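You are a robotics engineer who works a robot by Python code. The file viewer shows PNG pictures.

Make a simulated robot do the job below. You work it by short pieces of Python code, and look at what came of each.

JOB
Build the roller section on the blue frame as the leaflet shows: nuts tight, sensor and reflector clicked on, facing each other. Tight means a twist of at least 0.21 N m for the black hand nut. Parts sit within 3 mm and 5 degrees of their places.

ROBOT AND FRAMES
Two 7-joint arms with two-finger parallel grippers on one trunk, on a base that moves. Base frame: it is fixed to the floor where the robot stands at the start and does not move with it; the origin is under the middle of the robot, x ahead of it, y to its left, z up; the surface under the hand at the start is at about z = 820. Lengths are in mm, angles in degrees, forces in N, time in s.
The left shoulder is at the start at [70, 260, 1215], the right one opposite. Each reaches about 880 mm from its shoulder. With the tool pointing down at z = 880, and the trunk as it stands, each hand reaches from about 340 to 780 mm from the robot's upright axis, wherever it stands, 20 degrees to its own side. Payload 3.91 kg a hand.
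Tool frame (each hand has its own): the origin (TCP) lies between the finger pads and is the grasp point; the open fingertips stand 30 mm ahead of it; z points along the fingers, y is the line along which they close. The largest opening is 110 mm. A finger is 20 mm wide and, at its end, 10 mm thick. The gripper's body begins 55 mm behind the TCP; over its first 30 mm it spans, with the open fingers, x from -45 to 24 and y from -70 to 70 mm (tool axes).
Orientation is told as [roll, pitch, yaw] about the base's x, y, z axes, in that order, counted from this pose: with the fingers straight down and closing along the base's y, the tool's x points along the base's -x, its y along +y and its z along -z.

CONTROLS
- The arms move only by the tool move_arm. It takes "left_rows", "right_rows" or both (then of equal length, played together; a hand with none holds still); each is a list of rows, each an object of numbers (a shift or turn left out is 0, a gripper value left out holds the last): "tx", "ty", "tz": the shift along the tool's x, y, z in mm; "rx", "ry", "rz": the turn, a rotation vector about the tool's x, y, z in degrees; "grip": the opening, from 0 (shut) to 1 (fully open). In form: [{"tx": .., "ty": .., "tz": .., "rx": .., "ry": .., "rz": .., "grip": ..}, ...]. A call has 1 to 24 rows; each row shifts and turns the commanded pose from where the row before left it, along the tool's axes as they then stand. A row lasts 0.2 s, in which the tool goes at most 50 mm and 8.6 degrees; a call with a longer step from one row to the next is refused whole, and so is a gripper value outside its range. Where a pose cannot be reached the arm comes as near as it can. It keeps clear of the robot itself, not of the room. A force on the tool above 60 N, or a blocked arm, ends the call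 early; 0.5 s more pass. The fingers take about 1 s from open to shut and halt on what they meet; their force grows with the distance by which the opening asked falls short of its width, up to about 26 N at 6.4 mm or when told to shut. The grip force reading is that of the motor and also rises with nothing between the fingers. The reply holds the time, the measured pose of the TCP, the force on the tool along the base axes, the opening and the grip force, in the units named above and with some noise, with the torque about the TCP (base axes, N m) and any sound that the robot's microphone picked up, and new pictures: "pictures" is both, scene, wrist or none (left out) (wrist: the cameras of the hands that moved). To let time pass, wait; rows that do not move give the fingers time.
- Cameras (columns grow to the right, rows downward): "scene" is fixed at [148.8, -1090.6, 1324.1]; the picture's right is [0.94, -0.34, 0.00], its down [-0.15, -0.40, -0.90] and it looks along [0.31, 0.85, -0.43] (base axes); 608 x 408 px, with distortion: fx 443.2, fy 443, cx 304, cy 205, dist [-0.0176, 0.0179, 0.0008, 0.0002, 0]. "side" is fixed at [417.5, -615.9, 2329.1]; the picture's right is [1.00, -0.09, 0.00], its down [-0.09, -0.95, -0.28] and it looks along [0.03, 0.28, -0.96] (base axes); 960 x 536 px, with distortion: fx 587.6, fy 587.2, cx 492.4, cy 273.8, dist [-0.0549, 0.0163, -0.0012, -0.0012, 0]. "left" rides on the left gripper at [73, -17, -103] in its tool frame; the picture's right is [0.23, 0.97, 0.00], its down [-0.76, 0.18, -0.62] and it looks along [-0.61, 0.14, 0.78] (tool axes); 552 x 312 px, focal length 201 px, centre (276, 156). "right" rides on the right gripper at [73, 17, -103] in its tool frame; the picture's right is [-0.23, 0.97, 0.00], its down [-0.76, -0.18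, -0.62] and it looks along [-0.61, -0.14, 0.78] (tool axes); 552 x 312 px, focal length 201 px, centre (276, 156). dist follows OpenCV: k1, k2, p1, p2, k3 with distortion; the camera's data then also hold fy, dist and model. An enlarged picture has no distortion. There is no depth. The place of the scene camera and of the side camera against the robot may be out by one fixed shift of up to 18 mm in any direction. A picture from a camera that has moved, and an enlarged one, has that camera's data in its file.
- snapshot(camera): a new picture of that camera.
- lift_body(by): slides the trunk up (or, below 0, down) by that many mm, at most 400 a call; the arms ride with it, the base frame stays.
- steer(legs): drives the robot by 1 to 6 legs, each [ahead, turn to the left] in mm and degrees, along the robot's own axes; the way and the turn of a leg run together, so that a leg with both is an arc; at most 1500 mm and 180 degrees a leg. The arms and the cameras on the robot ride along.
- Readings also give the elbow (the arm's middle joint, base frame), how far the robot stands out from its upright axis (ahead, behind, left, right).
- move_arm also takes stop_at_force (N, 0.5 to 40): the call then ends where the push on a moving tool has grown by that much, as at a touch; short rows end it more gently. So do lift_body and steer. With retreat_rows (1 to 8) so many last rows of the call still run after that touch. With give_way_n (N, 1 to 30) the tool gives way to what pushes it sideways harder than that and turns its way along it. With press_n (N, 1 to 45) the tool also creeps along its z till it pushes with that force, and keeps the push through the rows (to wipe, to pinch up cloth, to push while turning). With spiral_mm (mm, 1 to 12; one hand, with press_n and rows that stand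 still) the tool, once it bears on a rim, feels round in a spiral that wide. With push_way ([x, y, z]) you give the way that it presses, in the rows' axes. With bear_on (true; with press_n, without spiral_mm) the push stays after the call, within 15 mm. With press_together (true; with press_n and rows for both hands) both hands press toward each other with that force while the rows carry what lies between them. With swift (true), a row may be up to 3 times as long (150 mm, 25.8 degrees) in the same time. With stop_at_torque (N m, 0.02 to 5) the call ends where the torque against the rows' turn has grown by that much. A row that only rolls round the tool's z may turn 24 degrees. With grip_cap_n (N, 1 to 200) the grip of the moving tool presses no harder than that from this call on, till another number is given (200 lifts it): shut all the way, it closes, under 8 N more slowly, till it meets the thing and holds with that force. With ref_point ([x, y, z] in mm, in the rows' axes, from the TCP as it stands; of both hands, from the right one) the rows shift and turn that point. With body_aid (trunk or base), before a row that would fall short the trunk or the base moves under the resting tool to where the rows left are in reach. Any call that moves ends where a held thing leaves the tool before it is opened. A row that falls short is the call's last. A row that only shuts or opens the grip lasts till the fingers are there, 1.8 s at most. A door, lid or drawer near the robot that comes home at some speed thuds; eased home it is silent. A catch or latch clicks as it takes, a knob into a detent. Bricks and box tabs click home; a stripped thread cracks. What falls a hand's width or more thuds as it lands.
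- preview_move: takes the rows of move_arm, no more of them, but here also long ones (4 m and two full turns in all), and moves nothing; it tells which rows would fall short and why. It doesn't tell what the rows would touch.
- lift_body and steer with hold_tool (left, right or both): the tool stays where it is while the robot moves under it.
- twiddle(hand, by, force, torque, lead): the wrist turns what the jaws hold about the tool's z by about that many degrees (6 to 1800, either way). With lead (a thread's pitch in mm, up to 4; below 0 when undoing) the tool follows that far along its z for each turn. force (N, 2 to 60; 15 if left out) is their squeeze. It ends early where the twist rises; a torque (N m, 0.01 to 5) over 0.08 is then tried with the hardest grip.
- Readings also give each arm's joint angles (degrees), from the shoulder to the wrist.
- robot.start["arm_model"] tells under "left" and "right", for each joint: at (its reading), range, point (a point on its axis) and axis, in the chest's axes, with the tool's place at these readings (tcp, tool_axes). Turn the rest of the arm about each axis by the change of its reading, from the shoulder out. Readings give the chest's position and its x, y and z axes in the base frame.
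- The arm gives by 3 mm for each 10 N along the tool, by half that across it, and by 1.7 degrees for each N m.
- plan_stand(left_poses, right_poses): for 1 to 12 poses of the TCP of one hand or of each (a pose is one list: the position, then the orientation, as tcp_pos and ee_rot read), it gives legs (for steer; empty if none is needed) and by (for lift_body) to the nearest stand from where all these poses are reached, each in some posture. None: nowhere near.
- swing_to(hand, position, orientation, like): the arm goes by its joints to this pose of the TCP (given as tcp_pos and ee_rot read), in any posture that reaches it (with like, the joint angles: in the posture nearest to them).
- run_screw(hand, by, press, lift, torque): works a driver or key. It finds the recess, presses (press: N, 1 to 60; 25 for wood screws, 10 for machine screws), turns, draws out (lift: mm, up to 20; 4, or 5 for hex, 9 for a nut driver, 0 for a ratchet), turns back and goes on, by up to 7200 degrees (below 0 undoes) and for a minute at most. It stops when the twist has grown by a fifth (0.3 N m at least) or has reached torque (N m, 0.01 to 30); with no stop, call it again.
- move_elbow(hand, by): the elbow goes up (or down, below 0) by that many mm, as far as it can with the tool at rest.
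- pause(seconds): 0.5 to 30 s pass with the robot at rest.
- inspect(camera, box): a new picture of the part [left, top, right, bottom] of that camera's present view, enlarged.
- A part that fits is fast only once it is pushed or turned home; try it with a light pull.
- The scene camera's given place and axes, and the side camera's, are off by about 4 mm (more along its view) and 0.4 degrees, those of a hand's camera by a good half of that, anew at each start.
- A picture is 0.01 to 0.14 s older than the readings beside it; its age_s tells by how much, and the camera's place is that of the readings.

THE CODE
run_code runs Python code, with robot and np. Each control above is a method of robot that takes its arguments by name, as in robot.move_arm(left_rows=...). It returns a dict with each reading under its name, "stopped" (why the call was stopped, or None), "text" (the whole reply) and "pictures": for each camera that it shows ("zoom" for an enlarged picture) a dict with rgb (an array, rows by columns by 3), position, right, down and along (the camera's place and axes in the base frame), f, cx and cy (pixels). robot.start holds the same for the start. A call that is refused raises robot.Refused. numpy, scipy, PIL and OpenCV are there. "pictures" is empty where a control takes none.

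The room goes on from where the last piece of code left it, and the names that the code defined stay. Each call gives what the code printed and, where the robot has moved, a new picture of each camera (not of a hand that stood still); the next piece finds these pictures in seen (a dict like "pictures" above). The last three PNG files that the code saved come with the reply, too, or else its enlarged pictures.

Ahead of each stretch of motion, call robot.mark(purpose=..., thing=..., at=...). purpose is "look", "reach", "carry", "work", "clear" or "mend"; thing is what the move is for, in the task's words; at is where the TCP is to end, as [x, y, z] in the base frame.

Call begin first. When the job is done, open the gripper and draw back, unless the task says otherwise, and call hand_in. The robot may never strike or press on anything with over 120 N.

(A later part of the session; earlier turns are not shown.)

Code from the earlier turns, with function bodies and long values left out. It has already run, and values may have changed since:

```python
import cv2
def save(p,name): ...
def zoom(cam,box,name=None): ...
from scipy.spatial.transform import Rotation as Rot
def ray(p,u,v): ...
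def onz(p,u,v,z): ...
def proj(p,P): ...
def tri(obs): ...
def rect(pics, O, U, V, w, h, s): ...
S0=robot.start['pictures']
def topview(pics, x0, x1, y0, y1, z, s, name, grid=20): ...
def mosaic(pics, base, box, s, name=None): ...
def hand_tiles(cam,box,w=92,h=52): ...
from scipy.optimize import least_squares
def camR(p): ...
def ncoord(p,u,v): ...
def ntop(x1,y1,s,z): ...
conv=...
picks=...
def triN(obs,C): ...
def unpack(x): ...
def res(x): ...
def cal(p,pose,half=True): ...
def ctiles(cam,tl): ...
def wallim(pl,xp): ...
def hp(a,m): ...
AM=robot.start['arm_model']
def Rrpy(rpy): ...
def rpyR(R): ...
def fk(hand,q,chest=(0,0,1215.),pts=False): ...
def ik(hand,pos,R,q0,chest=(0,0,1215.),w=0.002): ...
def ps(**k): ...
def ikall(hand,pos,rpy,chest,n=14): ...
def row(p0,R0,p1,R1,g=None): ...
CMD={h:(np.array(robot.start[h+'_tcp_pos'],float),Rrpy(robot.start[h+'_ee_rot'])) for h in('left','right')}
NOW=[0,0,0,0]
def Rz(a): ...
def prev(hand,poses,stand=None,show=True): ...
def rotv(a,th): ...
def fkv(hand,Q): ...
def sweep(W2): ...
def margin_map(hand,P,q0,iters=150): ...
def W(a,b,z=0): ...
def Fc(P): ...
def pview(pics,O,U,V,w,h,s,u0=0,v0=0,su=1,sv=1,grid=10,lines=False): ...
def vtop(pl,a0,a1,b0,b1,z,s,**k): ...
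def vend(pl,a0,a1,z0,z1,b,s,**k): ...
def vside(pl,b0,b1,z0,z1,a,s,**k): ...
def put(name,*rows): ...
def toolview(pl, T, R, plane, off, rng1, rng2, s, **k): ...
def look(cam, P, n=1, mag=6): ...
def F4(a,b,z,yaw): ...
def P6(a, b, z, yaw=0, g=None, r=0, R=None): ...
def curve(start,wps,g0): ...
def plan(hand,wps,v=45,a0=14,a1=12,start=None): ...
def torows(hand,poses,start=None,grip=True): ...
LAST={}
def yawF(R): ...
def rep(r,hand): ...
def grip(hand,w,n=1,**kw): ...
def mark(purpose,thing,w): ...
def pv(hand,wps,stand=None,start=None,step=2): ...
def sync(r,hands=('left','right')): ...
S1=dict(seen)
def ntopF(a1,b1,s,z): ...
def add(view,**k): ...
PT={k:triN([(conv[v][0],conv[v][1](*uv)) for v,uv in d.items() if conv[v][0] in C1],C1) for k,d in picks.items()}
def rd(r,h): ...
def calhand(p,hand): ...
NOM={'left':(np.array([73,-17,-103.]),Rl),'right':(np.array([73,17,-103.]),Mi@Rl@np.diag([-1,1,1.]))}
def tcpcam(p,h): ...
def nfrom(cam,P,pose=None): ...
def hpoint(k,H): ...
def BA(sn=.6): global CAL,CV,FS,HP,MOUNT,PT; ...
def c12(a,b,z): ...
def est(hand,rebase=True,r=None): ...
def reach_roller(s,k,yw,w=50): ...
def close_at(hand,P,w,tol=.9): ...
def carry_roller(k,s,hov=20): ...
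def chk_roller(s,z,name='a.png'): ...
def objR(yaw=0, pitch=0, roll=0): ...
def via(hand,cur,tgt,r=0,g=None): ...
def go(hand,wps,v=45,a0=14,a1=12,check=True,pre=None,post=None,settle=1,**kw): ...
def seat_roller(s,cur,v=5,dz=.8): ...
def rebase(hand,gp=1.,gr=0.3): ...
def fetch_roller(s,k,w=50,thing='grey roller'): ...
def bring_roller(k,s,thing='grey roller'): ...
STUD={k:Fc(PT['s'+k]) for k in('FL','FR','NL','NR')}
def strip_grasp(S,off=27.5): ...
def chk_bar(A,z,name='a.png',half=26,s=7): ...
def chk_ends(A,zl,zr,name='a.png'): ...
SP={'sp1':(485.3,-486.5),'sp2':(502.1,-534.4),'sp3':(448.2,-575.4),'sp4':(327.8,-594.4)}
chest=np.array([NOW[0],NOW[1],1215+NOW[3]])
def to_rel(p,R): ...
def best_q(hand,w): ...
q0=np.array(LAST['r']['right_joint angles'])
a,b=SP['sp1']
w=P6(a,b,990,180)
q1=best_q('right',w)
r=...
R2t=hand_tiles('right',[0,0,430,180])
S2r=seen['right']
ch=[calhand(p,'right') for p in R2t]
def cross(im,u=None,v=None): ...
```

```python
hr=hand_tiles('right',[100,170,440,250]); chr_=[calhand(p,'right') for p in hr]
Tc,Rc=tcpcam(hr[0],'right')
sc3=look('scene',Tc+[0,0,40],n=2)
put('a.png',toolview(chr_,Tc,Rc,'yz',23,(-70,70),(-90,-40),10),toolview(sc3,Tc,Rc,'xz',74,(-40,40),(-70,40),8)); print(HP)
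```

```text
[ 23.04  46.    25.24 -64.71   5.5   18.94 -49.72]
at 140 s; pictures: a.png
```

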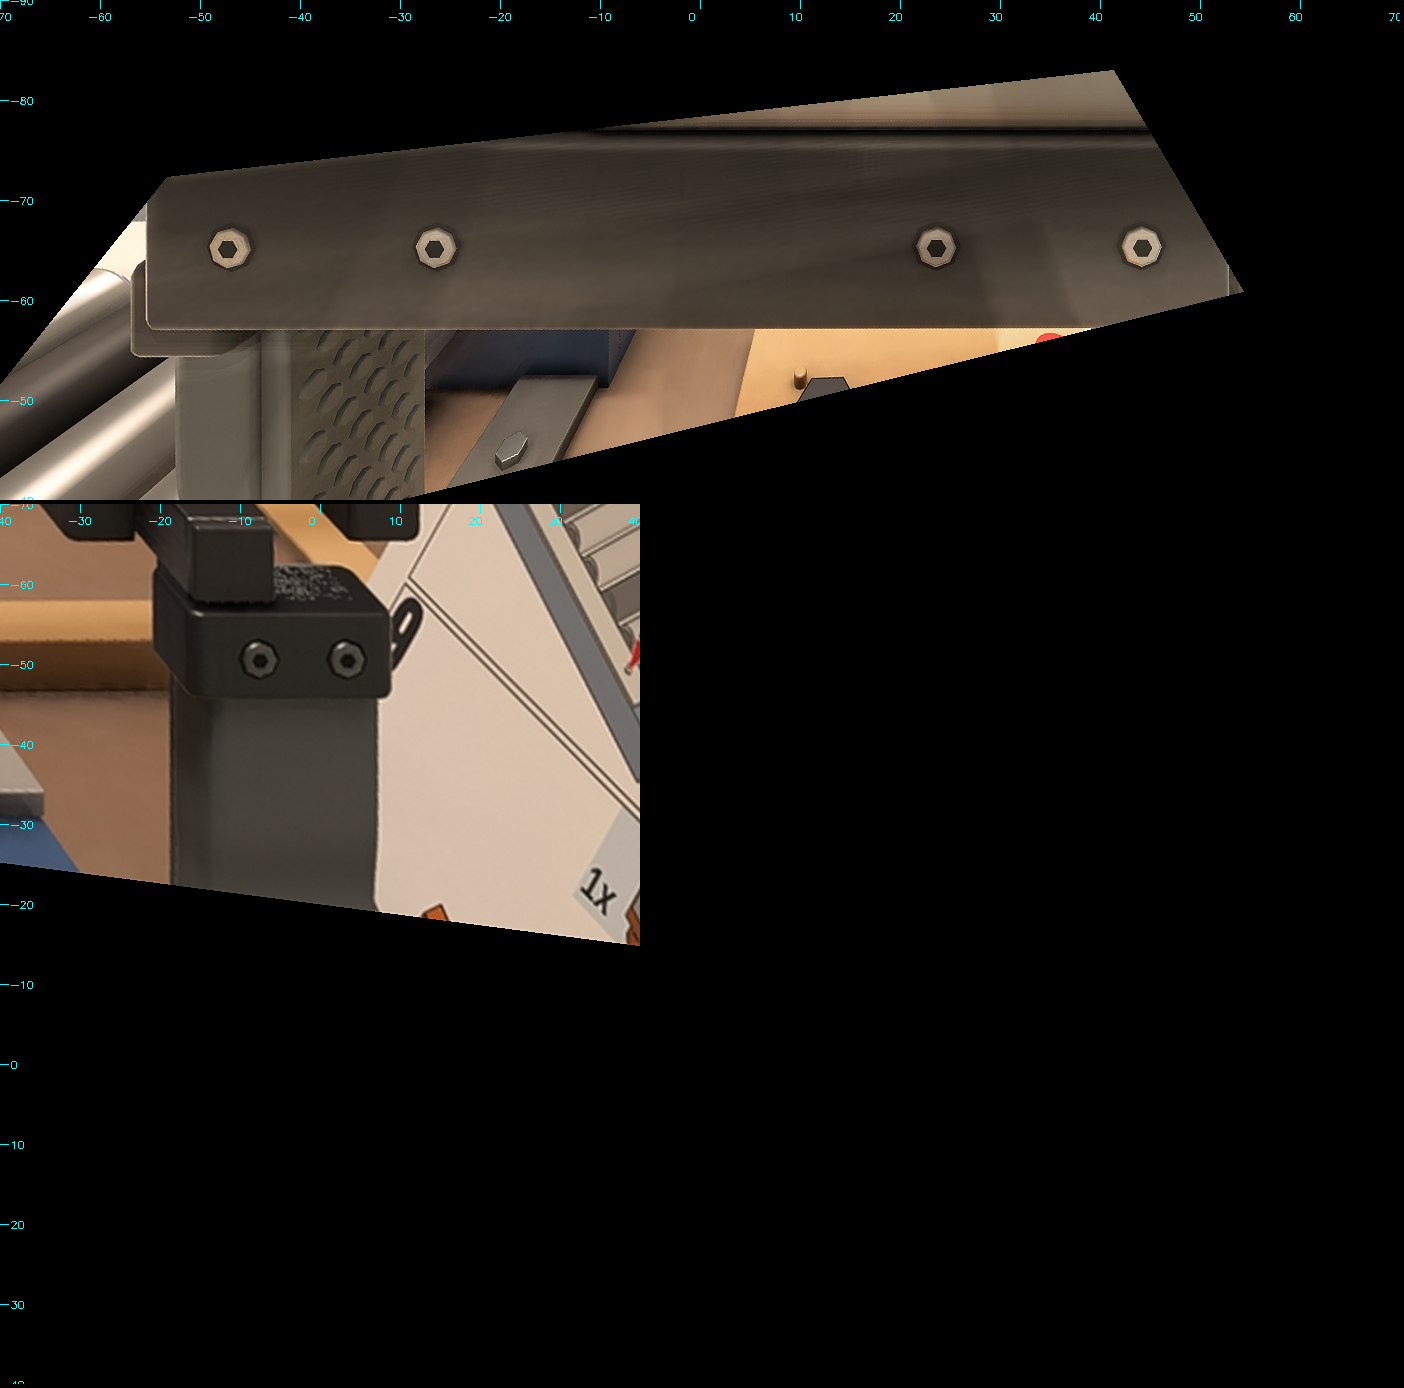

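```python
pose2=(chr_[0]['position'],camR(chr_[0]))
obsR=[(PT[n],conv[k][0],conv[k][1](*uv)) for n,d in picks.items() for k,uv in d.items() if k in('R0','R1') and (n,k)!=('sp1','R1')]
for k,(u,v) in dict(sp1=(118,149),sp2=(409-292,150),pF=(995-876,145),sFR=(1289-1168,146),n1=(119,445-292),n2=(412-292,445-292),n4=(703-584,443-292),bFR=(998-876,441-292),bNR=(1286-1168,445-292)).items():
    P=Fc(PT[k]); obsR.append((PT[k],'R2',nfrom(None,W(P[0]+12-v/12,P[1]+12-u/12,P[2]),pose2)))
fobs=[(hpoint(('f',i),HP),nfrom(None,Tc+Rc@[23,u/10-70,v/10-90],pose2)) for i,(u,v) in enumerate([(230,248),(436,247.5),(936,247),(1142,247)])]
VR={'R0':S0['right'],'R1':S1['right'],'R2':hr[0]}
rv=lambda d:Rot.from_rotvec(np.radians(d)).as_matrix()
def f(x):
    m=x[:6];r=[];C={}
    for i,(k,p) in enumerate(VR.items()):
        d=x[6+6*i:12+6*i]; R=rv(d[3:])@camR(p); C[k]=(p['position']+d[:3]+R@m[:3],R@rv(m[3:]))
    for P,k,n in obsR:
        o,R=C[k]; q=R.T@(P-o); r+=list((q[:2]/q[2]-n)*850/1.0)
    o=NOM['right'][0]+NOM['right'][1]@m[:3]; R=NOM['right'][1]@rv(m[3:])
    for P,n in fobs: q=R.T@(P-o); r+=list((q[:2]/q[2]-n)*400)
    return np.r_[r,x/np.r_[[1.5]*3,[.15]*3,([.6]*3+[.05]*3)*3]]
s=least_squares(f,np.zeros(24),loss='soft_l1',f_scale=2); print(s.x.reshape(-1,6),s.fun[-32-18:-24]); MOUNT['right']=s.x[:6]
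print(Fc(Tc),Fc(Tc+s.x[18:21]))
```

```text
[[ 1.06  0.3  -1.13 -0.   -0.   -0.08]
 [-0.51 -1.3  -0.02 -0.    0.01 -0.  ]
 [ 0.27 -1.    0.18 -0.03 -0.02 -0.03]
 [-0.17 -0.65  0.12 -0.01 -0.03  0.03]] [ 0.2   0.07  0.67 -0.27  0.67  1.05 -0.03  0.47 -0.37 -0.31 -0.57 -0.47  0.44 -0.39 -0.86 -0.05 -0.44 -0.61  0.02  0.06 -0.02 -0.08  0.24 -0.15  0.11 -0.03]
[ 486.35 -487.16  989.27] [ 486.24 -487.83  989.39]
at 140 s; pictures: none, as the robot has not moved
```

```python
CMD['right']=(W(486.2,-487.9,989.8),CMD['right'][1]); rebase('right',0,.4)
def toolcam(p,hand='right'):
    m=MOUNT[hand]; return cal(p,(NOM[hand][0]+NOM[hand][1]@m[:3],NOM[hand][1]@rv(m[3:])))
def heldview(z,half=20,s=12,hand='right',n=1,cx=0,cy=0):
    # plane at tool z, drawn with tool +x up and +y to the right
    base=toolcam(S0[hand],hand); (u,v),_=proj(base,[cx,cy,z]); tl=[]
    for du,dv in((0,0),(0,-30),(0,30),(-40,0),(40,0)):
        l=float(np.clip(u+du-46,0,552-92));t=float(np.clip(v+dv-26,0,312-52)); tl.append(toolcam(zoom(hand,[l,t,l+92,t+52]),hand))
    return cross(pview(tl,[cx+half,cy-half,z],[0,1,0],[-1,0,0],2*half,2*half,s,cy-half,cx+half,1,-1,grid=5))
a,b=SP['sp1']; mark('reach','red spacer',P6(a,b,875))
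r=go('right',[P6(a,b,935,180,g=36,r=10),P6(a,b,875,180)],v=30); T,R=est('right',False)
put('a.png',[heldview(T[2]-863.2),cross(vend(look('scene',W(a,b,850)),a-20,a+20,820,880,b,8,grid=5))])
```

```text
est [ 486.26 -487.39  989.78] [ -0.16  -0.24 179.85] cam-read [ 0.18  0.45 -1.03] est-cmd [ 0.06  0.51 -0.02] [-0.16 -0.24 -0.15]
right t 141.5 at [ 484.43 -484.86  873.9 ] rot [ -0.2   -0.2  179.87] err [-0.87  1.64 -1.1 ] F [-0.3, 0.4, -0.3] M [0.03, 0.01, -0.04] w 36.1 0.1 q [63.4, 55.3, -107.6, 59.4, -48.1, 5.8, -69.6] chest z 1406.2
   ["right joints allow a turn about the tool's z of: [360.0, -120.0]"]
  est [ 484.43 -484.52  873.1 ] [ -0.22  -0.15 179.87] cam-read [ 0.    0.67 -1.6 ] est-cmd [-0.87  1.98 -1.9 ] [-0.22 -0.15 -0.13]
at 142 s; pictures: scene, right, side, a.png
```

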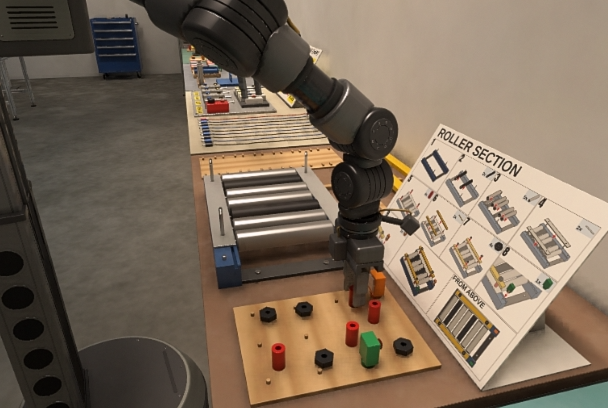

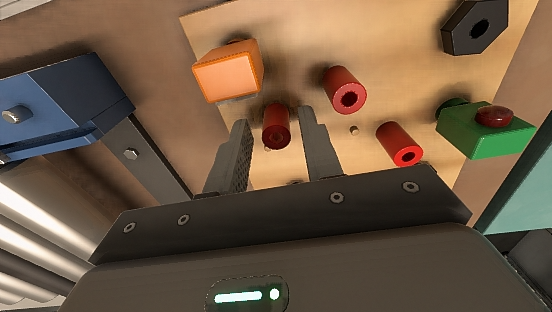

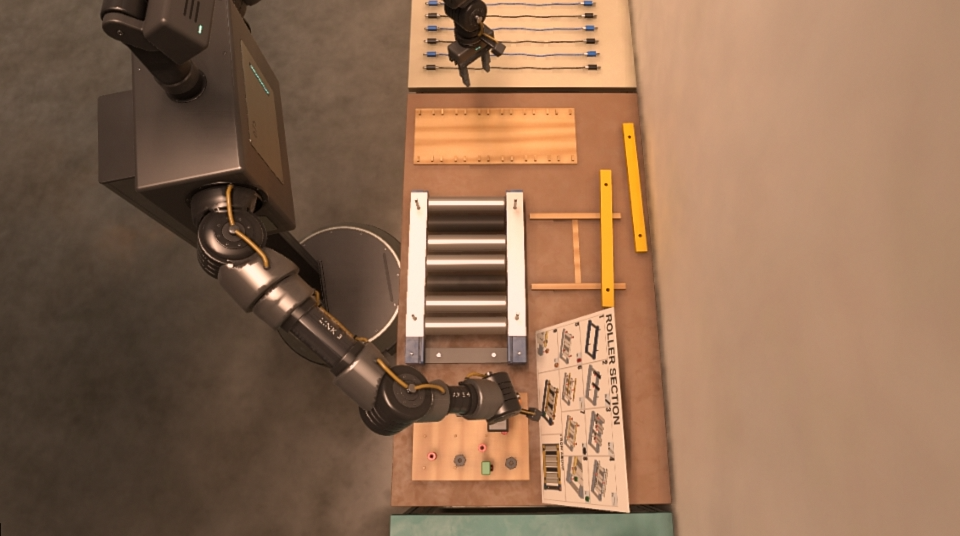

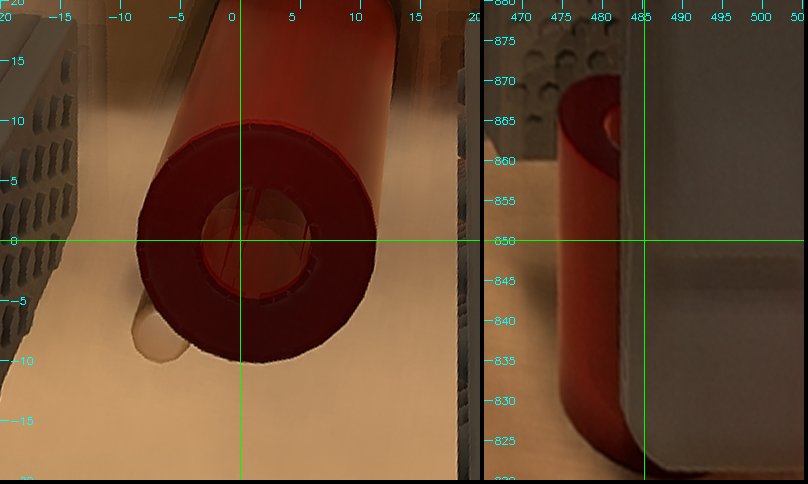

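```python
def carry_to_stud(k,zhov,yw=180,zfly=None,dx=(0,0)):
    p=Fc(CMD['right'][0]); A,B=STUD[k][:2]; A+=dx[0];B+=dx[1]; zf=zfly or zhov+34; y0=yawF(CMD['right'][1])[2]%360
    wps=[P6(p[0],p[1],925,y0,r=30)]
    if B>0: wps+=[P6((p[0]+A)/2+(15 if A<400 else 0),-340,zf,(y0+yw)/2,r=90)]
    else: wps+=[P6(p[0]*.3+A*.7+(10 if A<400 else 0),-345,zf,y0*.2+yw*.8,r=50)]
    return wps+[P6(A,B,zf,yw,r=16),P6(A,B,zhov,yw)]
def chk_stud(k,zb,r0=10,name='a.png'):
    # zb: height of the held part's underside
    A,B,_=STUD[k]; T,R=est('right',False)
    sc=vend(look('scene',W(A,B,zb),n=3),A-20,A+20,zb-25,zb+25,B,12,grid=5); cross(sc)
    base=calhand(robot.snapshot(camera='right')['pictures']['right'],'right'); (u,v),_=proj(base,W(A,B,zb-12)); tl=[]
    for du,dv in((0,0),(0,-35),(0,35),(-30,0),(30,0)):
        l=float(np.clip(u+du-46,0,552-92));t=float(np.clip(v+dv-26,0,312-52)); tl.append(calhand(zoom('right',[l,t,l+92,t+52]),'right'))
    hv=cross(vside(tl,B-20,B+20,zb-70,zb+45,A,12*.6,grid=5),20*7.2,45*7.2)
    put(name,[sc,hv,heldview(T[2]-zb-HH)]); return tl
r=grip('right',0); rebase('right'); HZ=CMD['right'][0][2]-827.2; HH=36
mark('carry','red spacer',P6(*STUD['FL'][:2],875+HZ))
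r=go('right',carry_to_stud('FL',942+HZ),a1=9); T,R=est('right',False); print(HZ,T[2]-HZ)
tl=chk_stud('FL',T[2]-HZ)
```

```text
right t 142.3 at [ 484.54 -485.05  873.7 ] rot [ -0.2    0.   179.77] err [-0.76  1.45 -1.3 ] F [0.6, -0.5, -0.3] M [-0.03, 0.03, -0.01] w 18.4 25.9 q [63.4, 55.3, -107.6, 59.3, -48.1, 5.8, -69.7] chest z 1406.2
   ['left_mean force: [-0.05, -0.22, -0.03]', 'right_mean force: [0.11, -0.43, 0.01]', "right joints allow a turn about the tool's z of: [360.0, -120.0]"]
  est [ 484.56 -484.72  872.89] [ -0.21  -0.04 179.82] cam-read [ 0.04  0.65 -1.63] est-cmd [-0.74  1.78 -2.11] [-0.21 -0.04 -0.18]
right t 146.4 at [531.7   39.21 988.8 ] rot [  0.1    0.2  179.87] err [-3.79  0.41  1.11] F [0.2, 0.6, -0.1] M [0.0, 0.02, 0.02] w 18.4 25.7 q [80.7, -1.7, -110.9, 47.9, -68.3, 6.3, -25.7] chest z 1409.7
   ["right joints allow a turn about the tool's z of: [220.0, -170.0]"]
  est [532.32  39.67 988.76] [  0.05   0.25 179.89] cam-read [ 1.23  0.92 -0.08] est-cmd [-3.17  0.87  1.08] [ 0.05  0.25 -0.11]
45.68589538632364 943.0765092884379
  est [532.32  39.67 988.76] [  0.05   0.25 179.89] cam-read [ 1.23  0.92 -0.08] est-cmd [-3.17  0.87  1.08] [ 0.05  0.25 -0.11]
at 146 s; pictures: scene, right, side, a.png
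```

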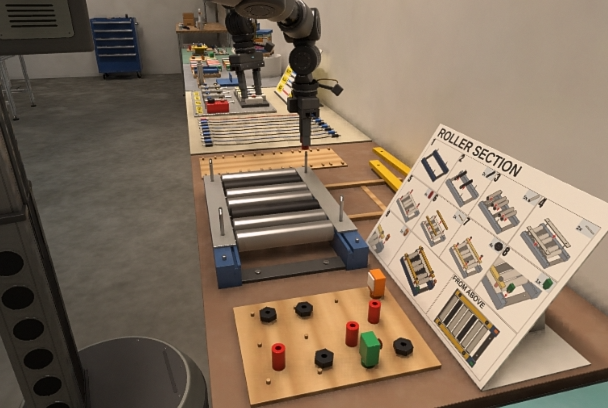

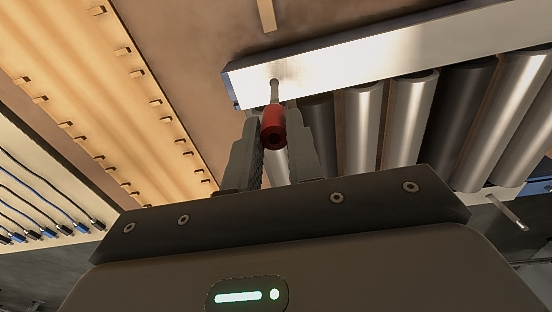

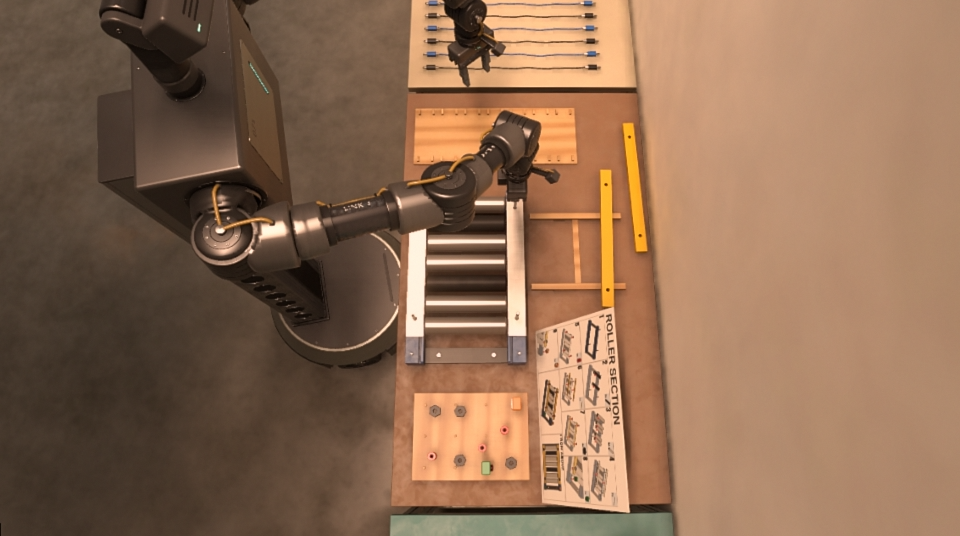

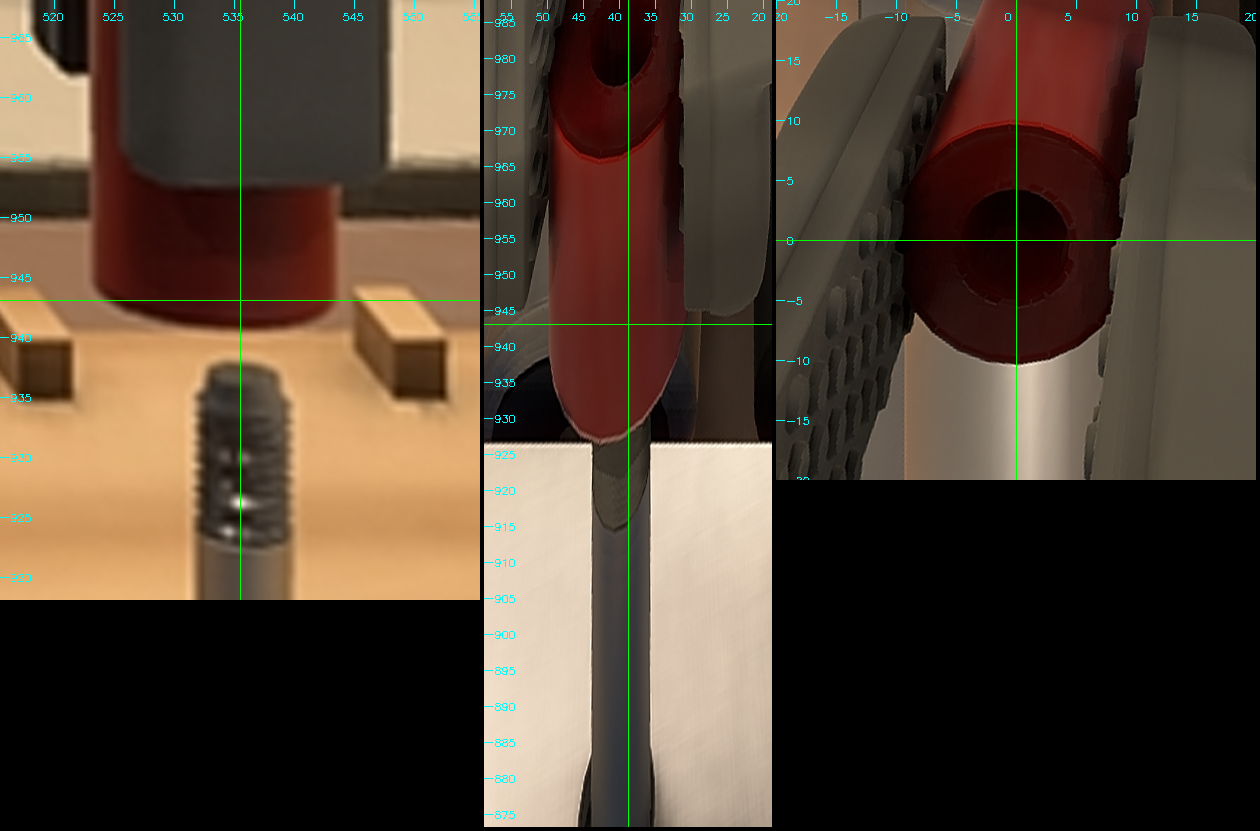

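```python
def nudge(hand,da,db,dz,z1=4,v=5,**kw):
    p,R=CMD[hand]; z1=min(z1,abs(dz)*.6)
    return go(hand,[dict(p=p+W(da,db,-z1),R=R,g=None,r=1.5),dict(p=p+W(da,db,dz),R=R,g=None,r=0)],v=v,a0=3,a1=4,**kw)
r=nudge('right',2.0,-1.2,-15,stop_at_force=5); T,R=est('right',False)
tl=chk_stud('FL',T[2]-HZ+1)
```

```text
right t 147.8 at [536.33  37.91 974.5 ] rot [  0.     0.1  179.97] err [-1.16  0.3   1.81] F [0.3, -0.4, -0.3] M [0.04, 0.01, 0.0] w 18.4 25.8 q [79.2, -2.9, -112.2, 44.2, -66.9, 7.3, -27.5] chest z 1409.7
   ["right joints allow a turn about the tool's z of: [230.0, -170.0]"]
  est [536.    38.47 974.4 ] [ -0.01   0.09 179.94] cam-read [-0.66  1.13 -0.2 ] est-cmd [-1.49  0.87  1.71] [-0.01  0.09 -0.06]
  est [536.    38.47 974.4 ] [ -0.01   0.09 179.94] cam-read [-0.66  1.13 -0.2 ] est-cmd [-1.49  0.87  1.71] [-0.01  0.09 -0.06]
at 148 s; pictures: scene, right, side, a.png
```

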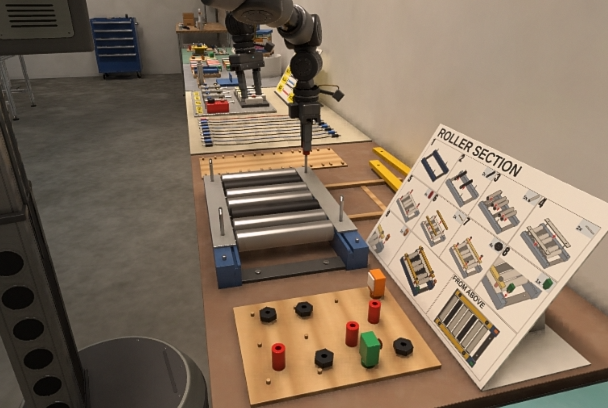

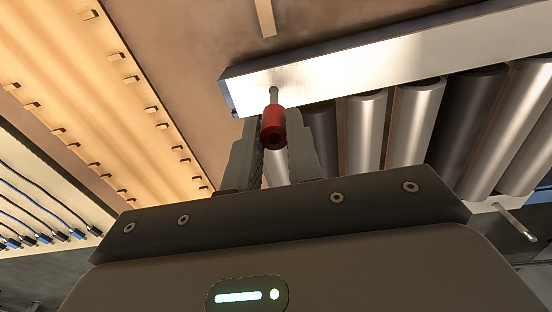

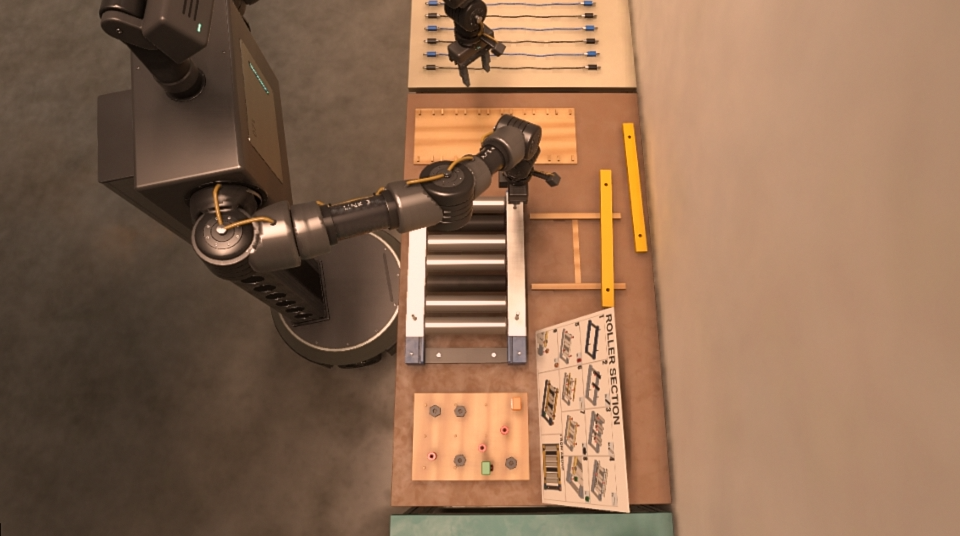

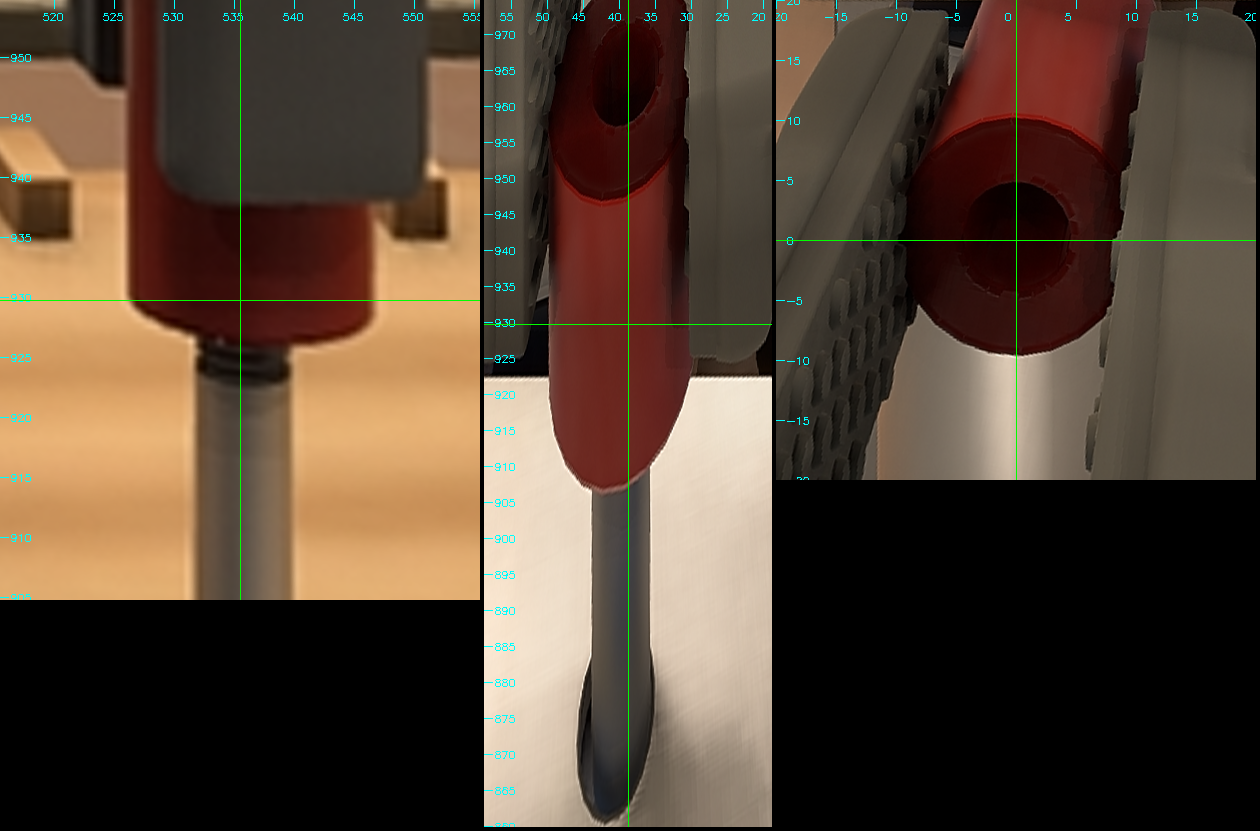

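```python
r=nudge('right',-.3,.2,-54,z1=2,stop_at_force=6); T,R=est('right',False); print(T[2]-HZ+.7)
```

```text
right t 149.1 at [536.36  37.61 968.6 ] rot [  0.1    0.1  179.87] err [-0.83 -0.2  49.91] F [-0.7, 1.1, 0.4] M [0.04, 0.01, -0.02] w 18.4 26.2 q [78.5, -3.4, -112.7, 42.9, -66.5, 7.6, -28.1] chest z 1409.6
STOPPED stopped in row 4 (right hand): the force on the tool changed by as much as was asked; the commanded pose now lies on the row's line, as far along as the tool got
   ["right joints allow a turn about the tool's z of: [230.0, -170.0]", "stopped in row 4 (right hand): the force on the tool changed by as much as was asked; the commanded pose now lies on the row's line, as far along as the tool got"]
  est [536.25  38.22 968.46] [  0.03   0.12 179.84] cam-read [-0.21  1.23 -0.28] est-cmd [-0.11  0.61 -0.14] [-0.07  0.02 -0.03]
923.4757296943494
at 149 s; pictures: scene, right, side
```

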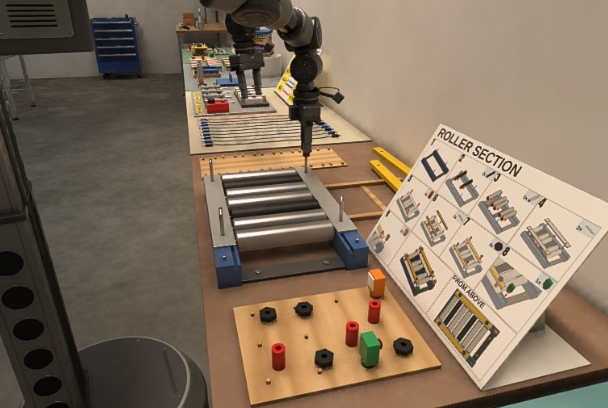

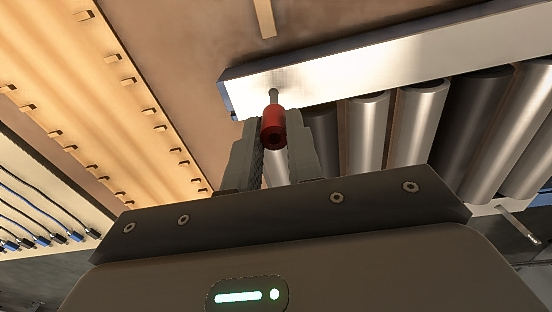

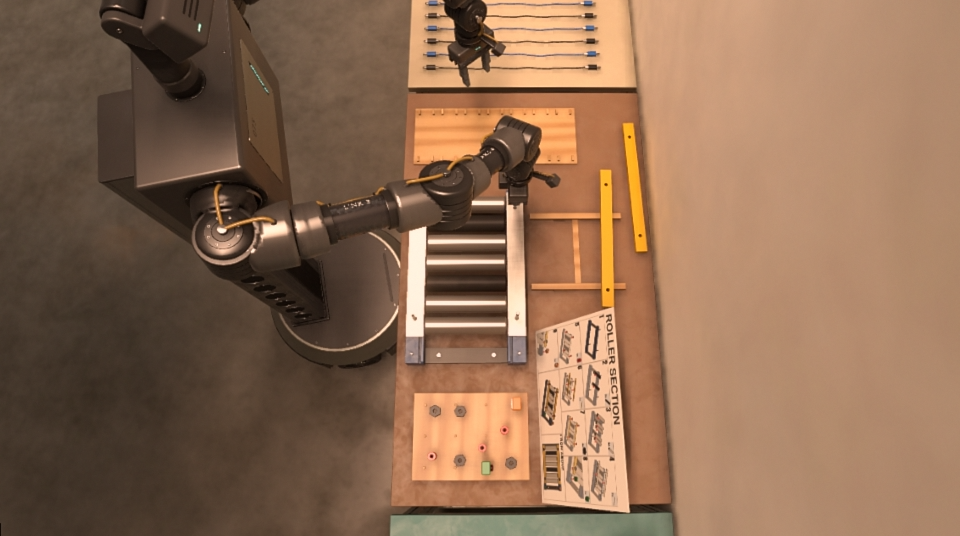

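```python
tl=chk_stud('FL',924,name='b.png')
mark('work','red spacer',P6(*STUD['FL'][:2],875+HZ))
r=robot.move_arm(right_rows=[dict(tx=0.)]*2,press_n=6,spiral_mm=2); rep(r,'right'); CMD['right']=rd(r,'right'); T,R=est('right',False); print(T[2]-HZ+.7)
tl=chk_stud('FL',T[2]-HZ+.7)
```

```text
est [536.25  38.22 968.46] [  0.03   0.12 179.84] cam-read [-0.21  1.23 -0.28] est-cmd [-0.11  0.61 -0.14] [-0.07  0.02 -0.03]
right t 159.0 at [534.8   39.38 919.2 ] rot [   1.2    -1.   -179.63] err [ -1.56   1.77 -49.4 ] F [-1.6, 0.6, 1.1] M [0.06, 0.04, 0.02] w 18.4 26.2 q [71.5, -13.8, -127.4, 19.8, -61.6, 22.7, -33.7] chest z 1409.6
STOPPED stopped in row 2 (right hand): it sank and bears again, or is held from two sides; the commanded pose is now the measured one
   ['left_mean force: [-0.03, -0.1, 0.05]', 'right_mean force: [-0.13, 0.51, 2.95]', "right joints allow a turn about the tool's z of: [210.0, -160.0]", 'the right tool went since the first touch: [0.5, 1.4, -48.7]', 'stopped in row 2 (right hand): it sank and bears again, or is held from two sides; the commanded pose is now the measured one']
  est [535.28  39.53 919.32] [   1.16   -1.02 -179.65] cam-read [0.97 0.29 0.23] est-cmd [0.49 0.15 0.12] [-0.04 -0.02 -0.02]
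874.3312474994602
  est [535.28  39.53 919.32] [   1.16   -1.02 -179.65] cam-read [0.97 0.29 0.23] est-cmd [0.49 0.15 0.12] [-0.04 -0.02 -0.02]
at 159 s; pictures: scene, right, side, b.png, a.png
```

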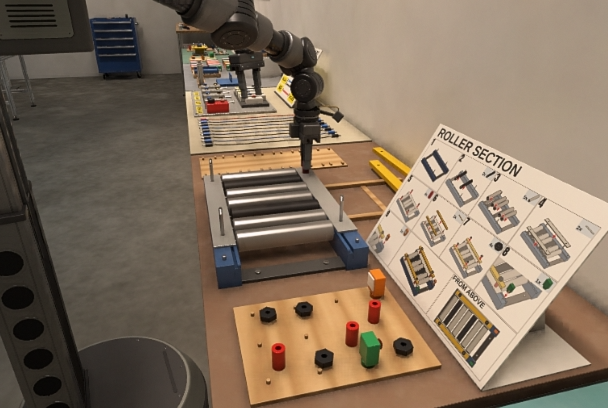

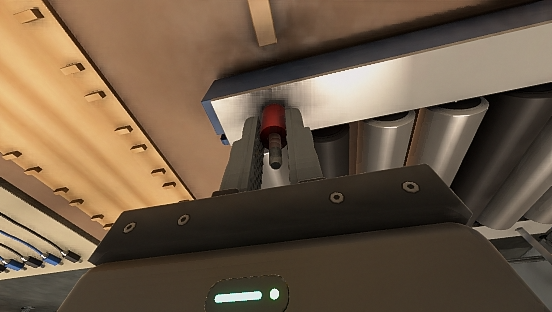

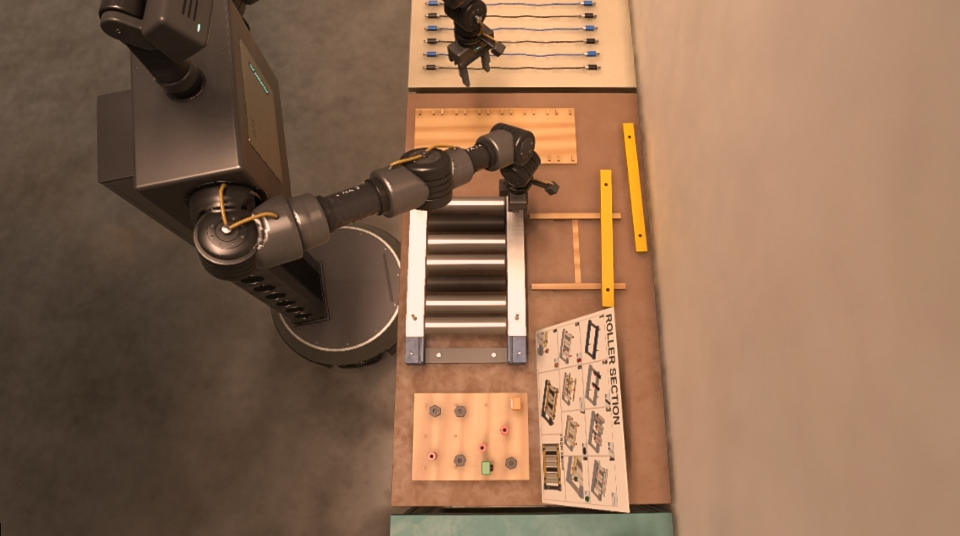

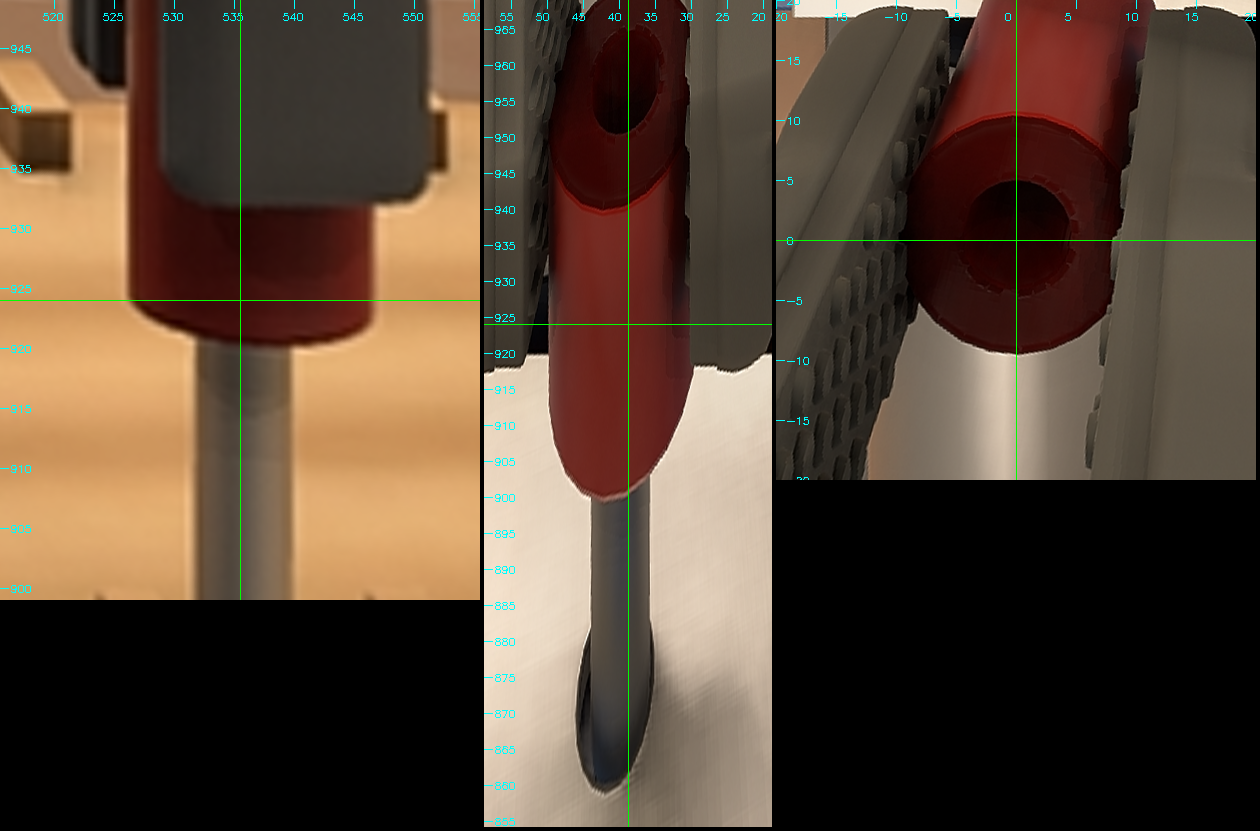

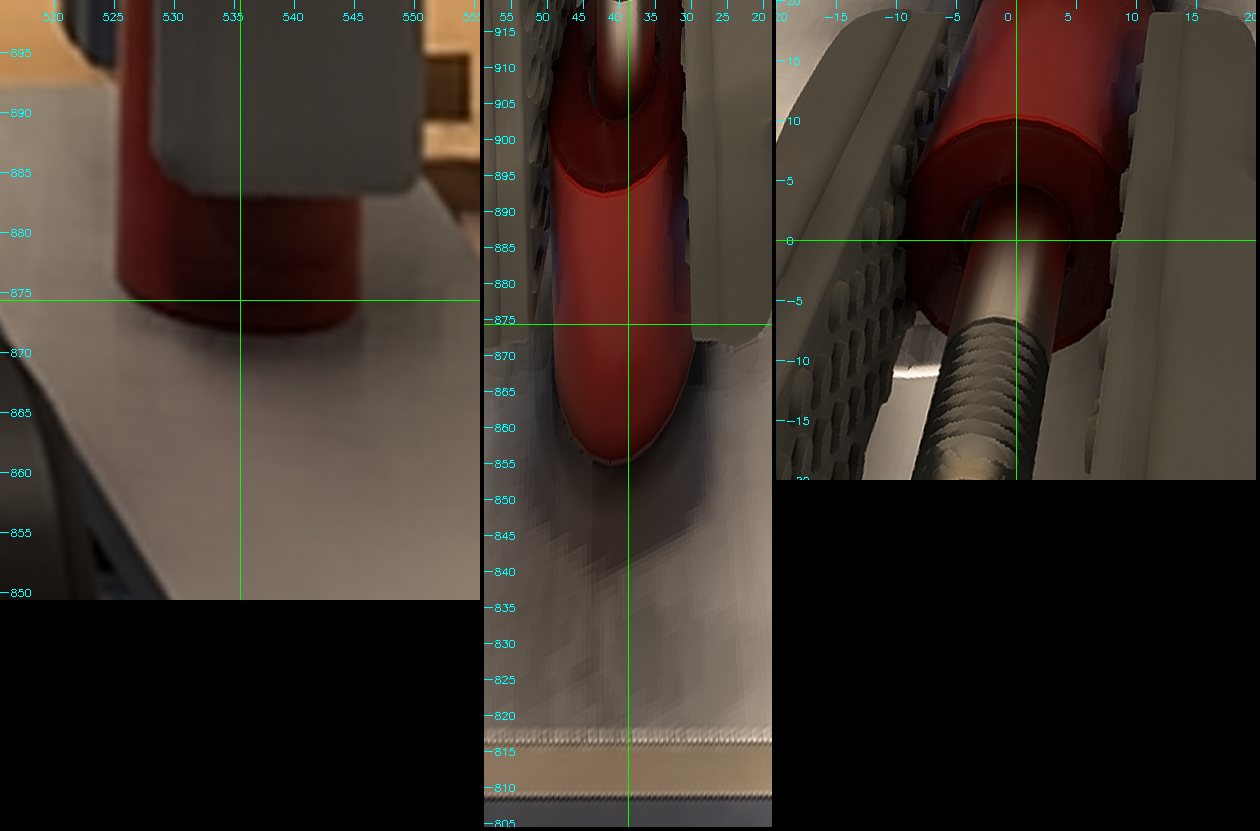

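```python
OFFB=np.array([0,-.7,0])   # camera world minus reading, at the board
def leave_stud(k,w,thing):
    mark('clear',thing,CMD['right'][0]); grip('right',w); rebase('right',1,.7)
    p,R=CMD['right']; return [dict(p=W(Fc(p)[0],Fc(p)[1],988),R=R,g=w,r=14)]
def fetch_spacer(k,s,yw=180,w=32):
    wps=leave_stud(k,w,'red spacer'); a,b=SP[s]; A,B=STUD[k][:2]; b=b+.7
    if B>0: wps+=[P6(A*.35+a*.65+(15 if A<400 else 0),-350,988,(180+yw)/2,r=70)]
    wps+=[P6(a,b,945,yw,r=35),P6(a,b,875,yw)]
    mark('reach','red spacer',wps[-1]); go('right',wps); T,R=est('right',False)
    put('b.png',heldview(T[2]-863.2,s=8)); return T
T=fetch_spacer('FL','sp2'); d=Fc(T)[:2]-SP['sp2']; print(d); assert np.abs(d).max()<3.5
def bring_spacer(k,dx=(0,0)):
    global HZ
    r=grip('right',0); assert 17<r['right_width']<20.5; rebase('right'); HZ=CMD['right'][0][2]-827.2+.3
    mark('carry','red spacer',P6(*STUD[k][:2],875+HZ))
    r=go('right',carry_to_stud(k,942+HZ,dx=dx),a1=9); T,R=est('right',False); print(HZ,T[2]-HZ)
    chk_stud(k,T[2]-HZ)
bring_spacer('FR',(.8,0))
```

```text
right t 159.7 at [536.83  39.06 919.  ] rot [   1.2    -1.   -179.63] err [ 2.04 -0.32 -0.2 ] F [0.0, -0.6, -0.2] M [0.01, -0.03, 0.0] w 32.3 0.1 q [71.5, -13.8, -127.4, 19.7, -61.5, 22.7, -33.7] chest z 1409.3
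   ['left_mean force: [0.01, 0.16, 0.39]', 'right_mean force: [-0.72, -0.48, 0.88]', "right joints allow a turn about the tool's z of: [210.0, -160.0]"]
  est [536.39  39.81 918.93] [   1.17   -1.03 -179.66] cam-read [-0.88  1.51 -0.14] est-cmd [ 1.59  0.43 -0.27] [-0.03 -0.03 -0.03]
right t 163.8 at [ 504.62 -534.69  873.5 ] rot [ -0.2    0.   179.97] err [ 2.52 -0.99 -1.5 ] F [0.6, 0.5, 0.0] M [0.03, -0.03, -0.01] w 32.3 0.1 q [63.4, 50.7, -113.8, 41.3, -45.7, 19.0, -76.3] chest z 1409.0
   ["right joints allow a turn about the tool's z of: [300.0, -120.0]"]
  est [ 504.29 -534.36  874.11] [ -0.23  -0.06 179.95] cam-read [-0.66  0.67  1.23] est-cmd [ 2.19 -0.66 -0.89] [-0.23 -0.06 -0.05]
[2.19 0.04]
right t 164.5 at [ 502.93 -534.84  873.6 ] rot [ -0.2    0.   179.97] err [ 0.83 -1.14 -1.4 ] F [-0.1, -0.5, 0.5] M [0.0, -0.03, 0.01] w 18.4 26.2 q [63.4, 50.9, -113.7, 41.7, -45.7, 18.7, -76.3] chest z 1409.0
   ['left_mean force: [-0.19, 0.06, 0.0]', 'right_mean force: [-0.11, 0.11, -0.08]', "right joints allow a turn about the tool's z of: [300.0, -120.0]"]
  est [ 503.06 -534.75  873.52] [ -0.26   0.02 179.97] cam-read [ 0.27  0.19 -0.16] est-cmd [ 0.96 -1.05 -1.48] [-0.26  0.02 -0.03]
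right t 167.8 at [ 535.18 -261.62  989.1 ] rot [  -0.1     0.   -179.93] err [-0.94  0.62  0.48] F [-0.4, 0.3, 0.1] M [-0.03, -0.02, 0.05] w 18.4 25.6 q [80.4, 40.9, -106.1, 78.1, -66.6, -2.6, -40.7] chest z 1409.7
   ["right joints allow a turn about the tool's z of: [220.0, -140.0]"]
  est [ 535.21 -261.7   989.28] [  -0.12    0.03 -179.93] cam-read [ 0.07 -0.17  0.36] est-cmd [-0.91  0.53  0.66] [  -0.12    0.03 -359.93]
46.61999592035811 942.6611425119014
  est [ 535.21 -261.7   989.28] [  -0.12    0.03 -179.93] cam-read [ 0.07 -0.17  0.36] est-cmd [-0.91  0.53  0.66] [  -0.12    0.03 -359.93]
at 168 s; pictures: scene, right, side, b.png, a.png
```

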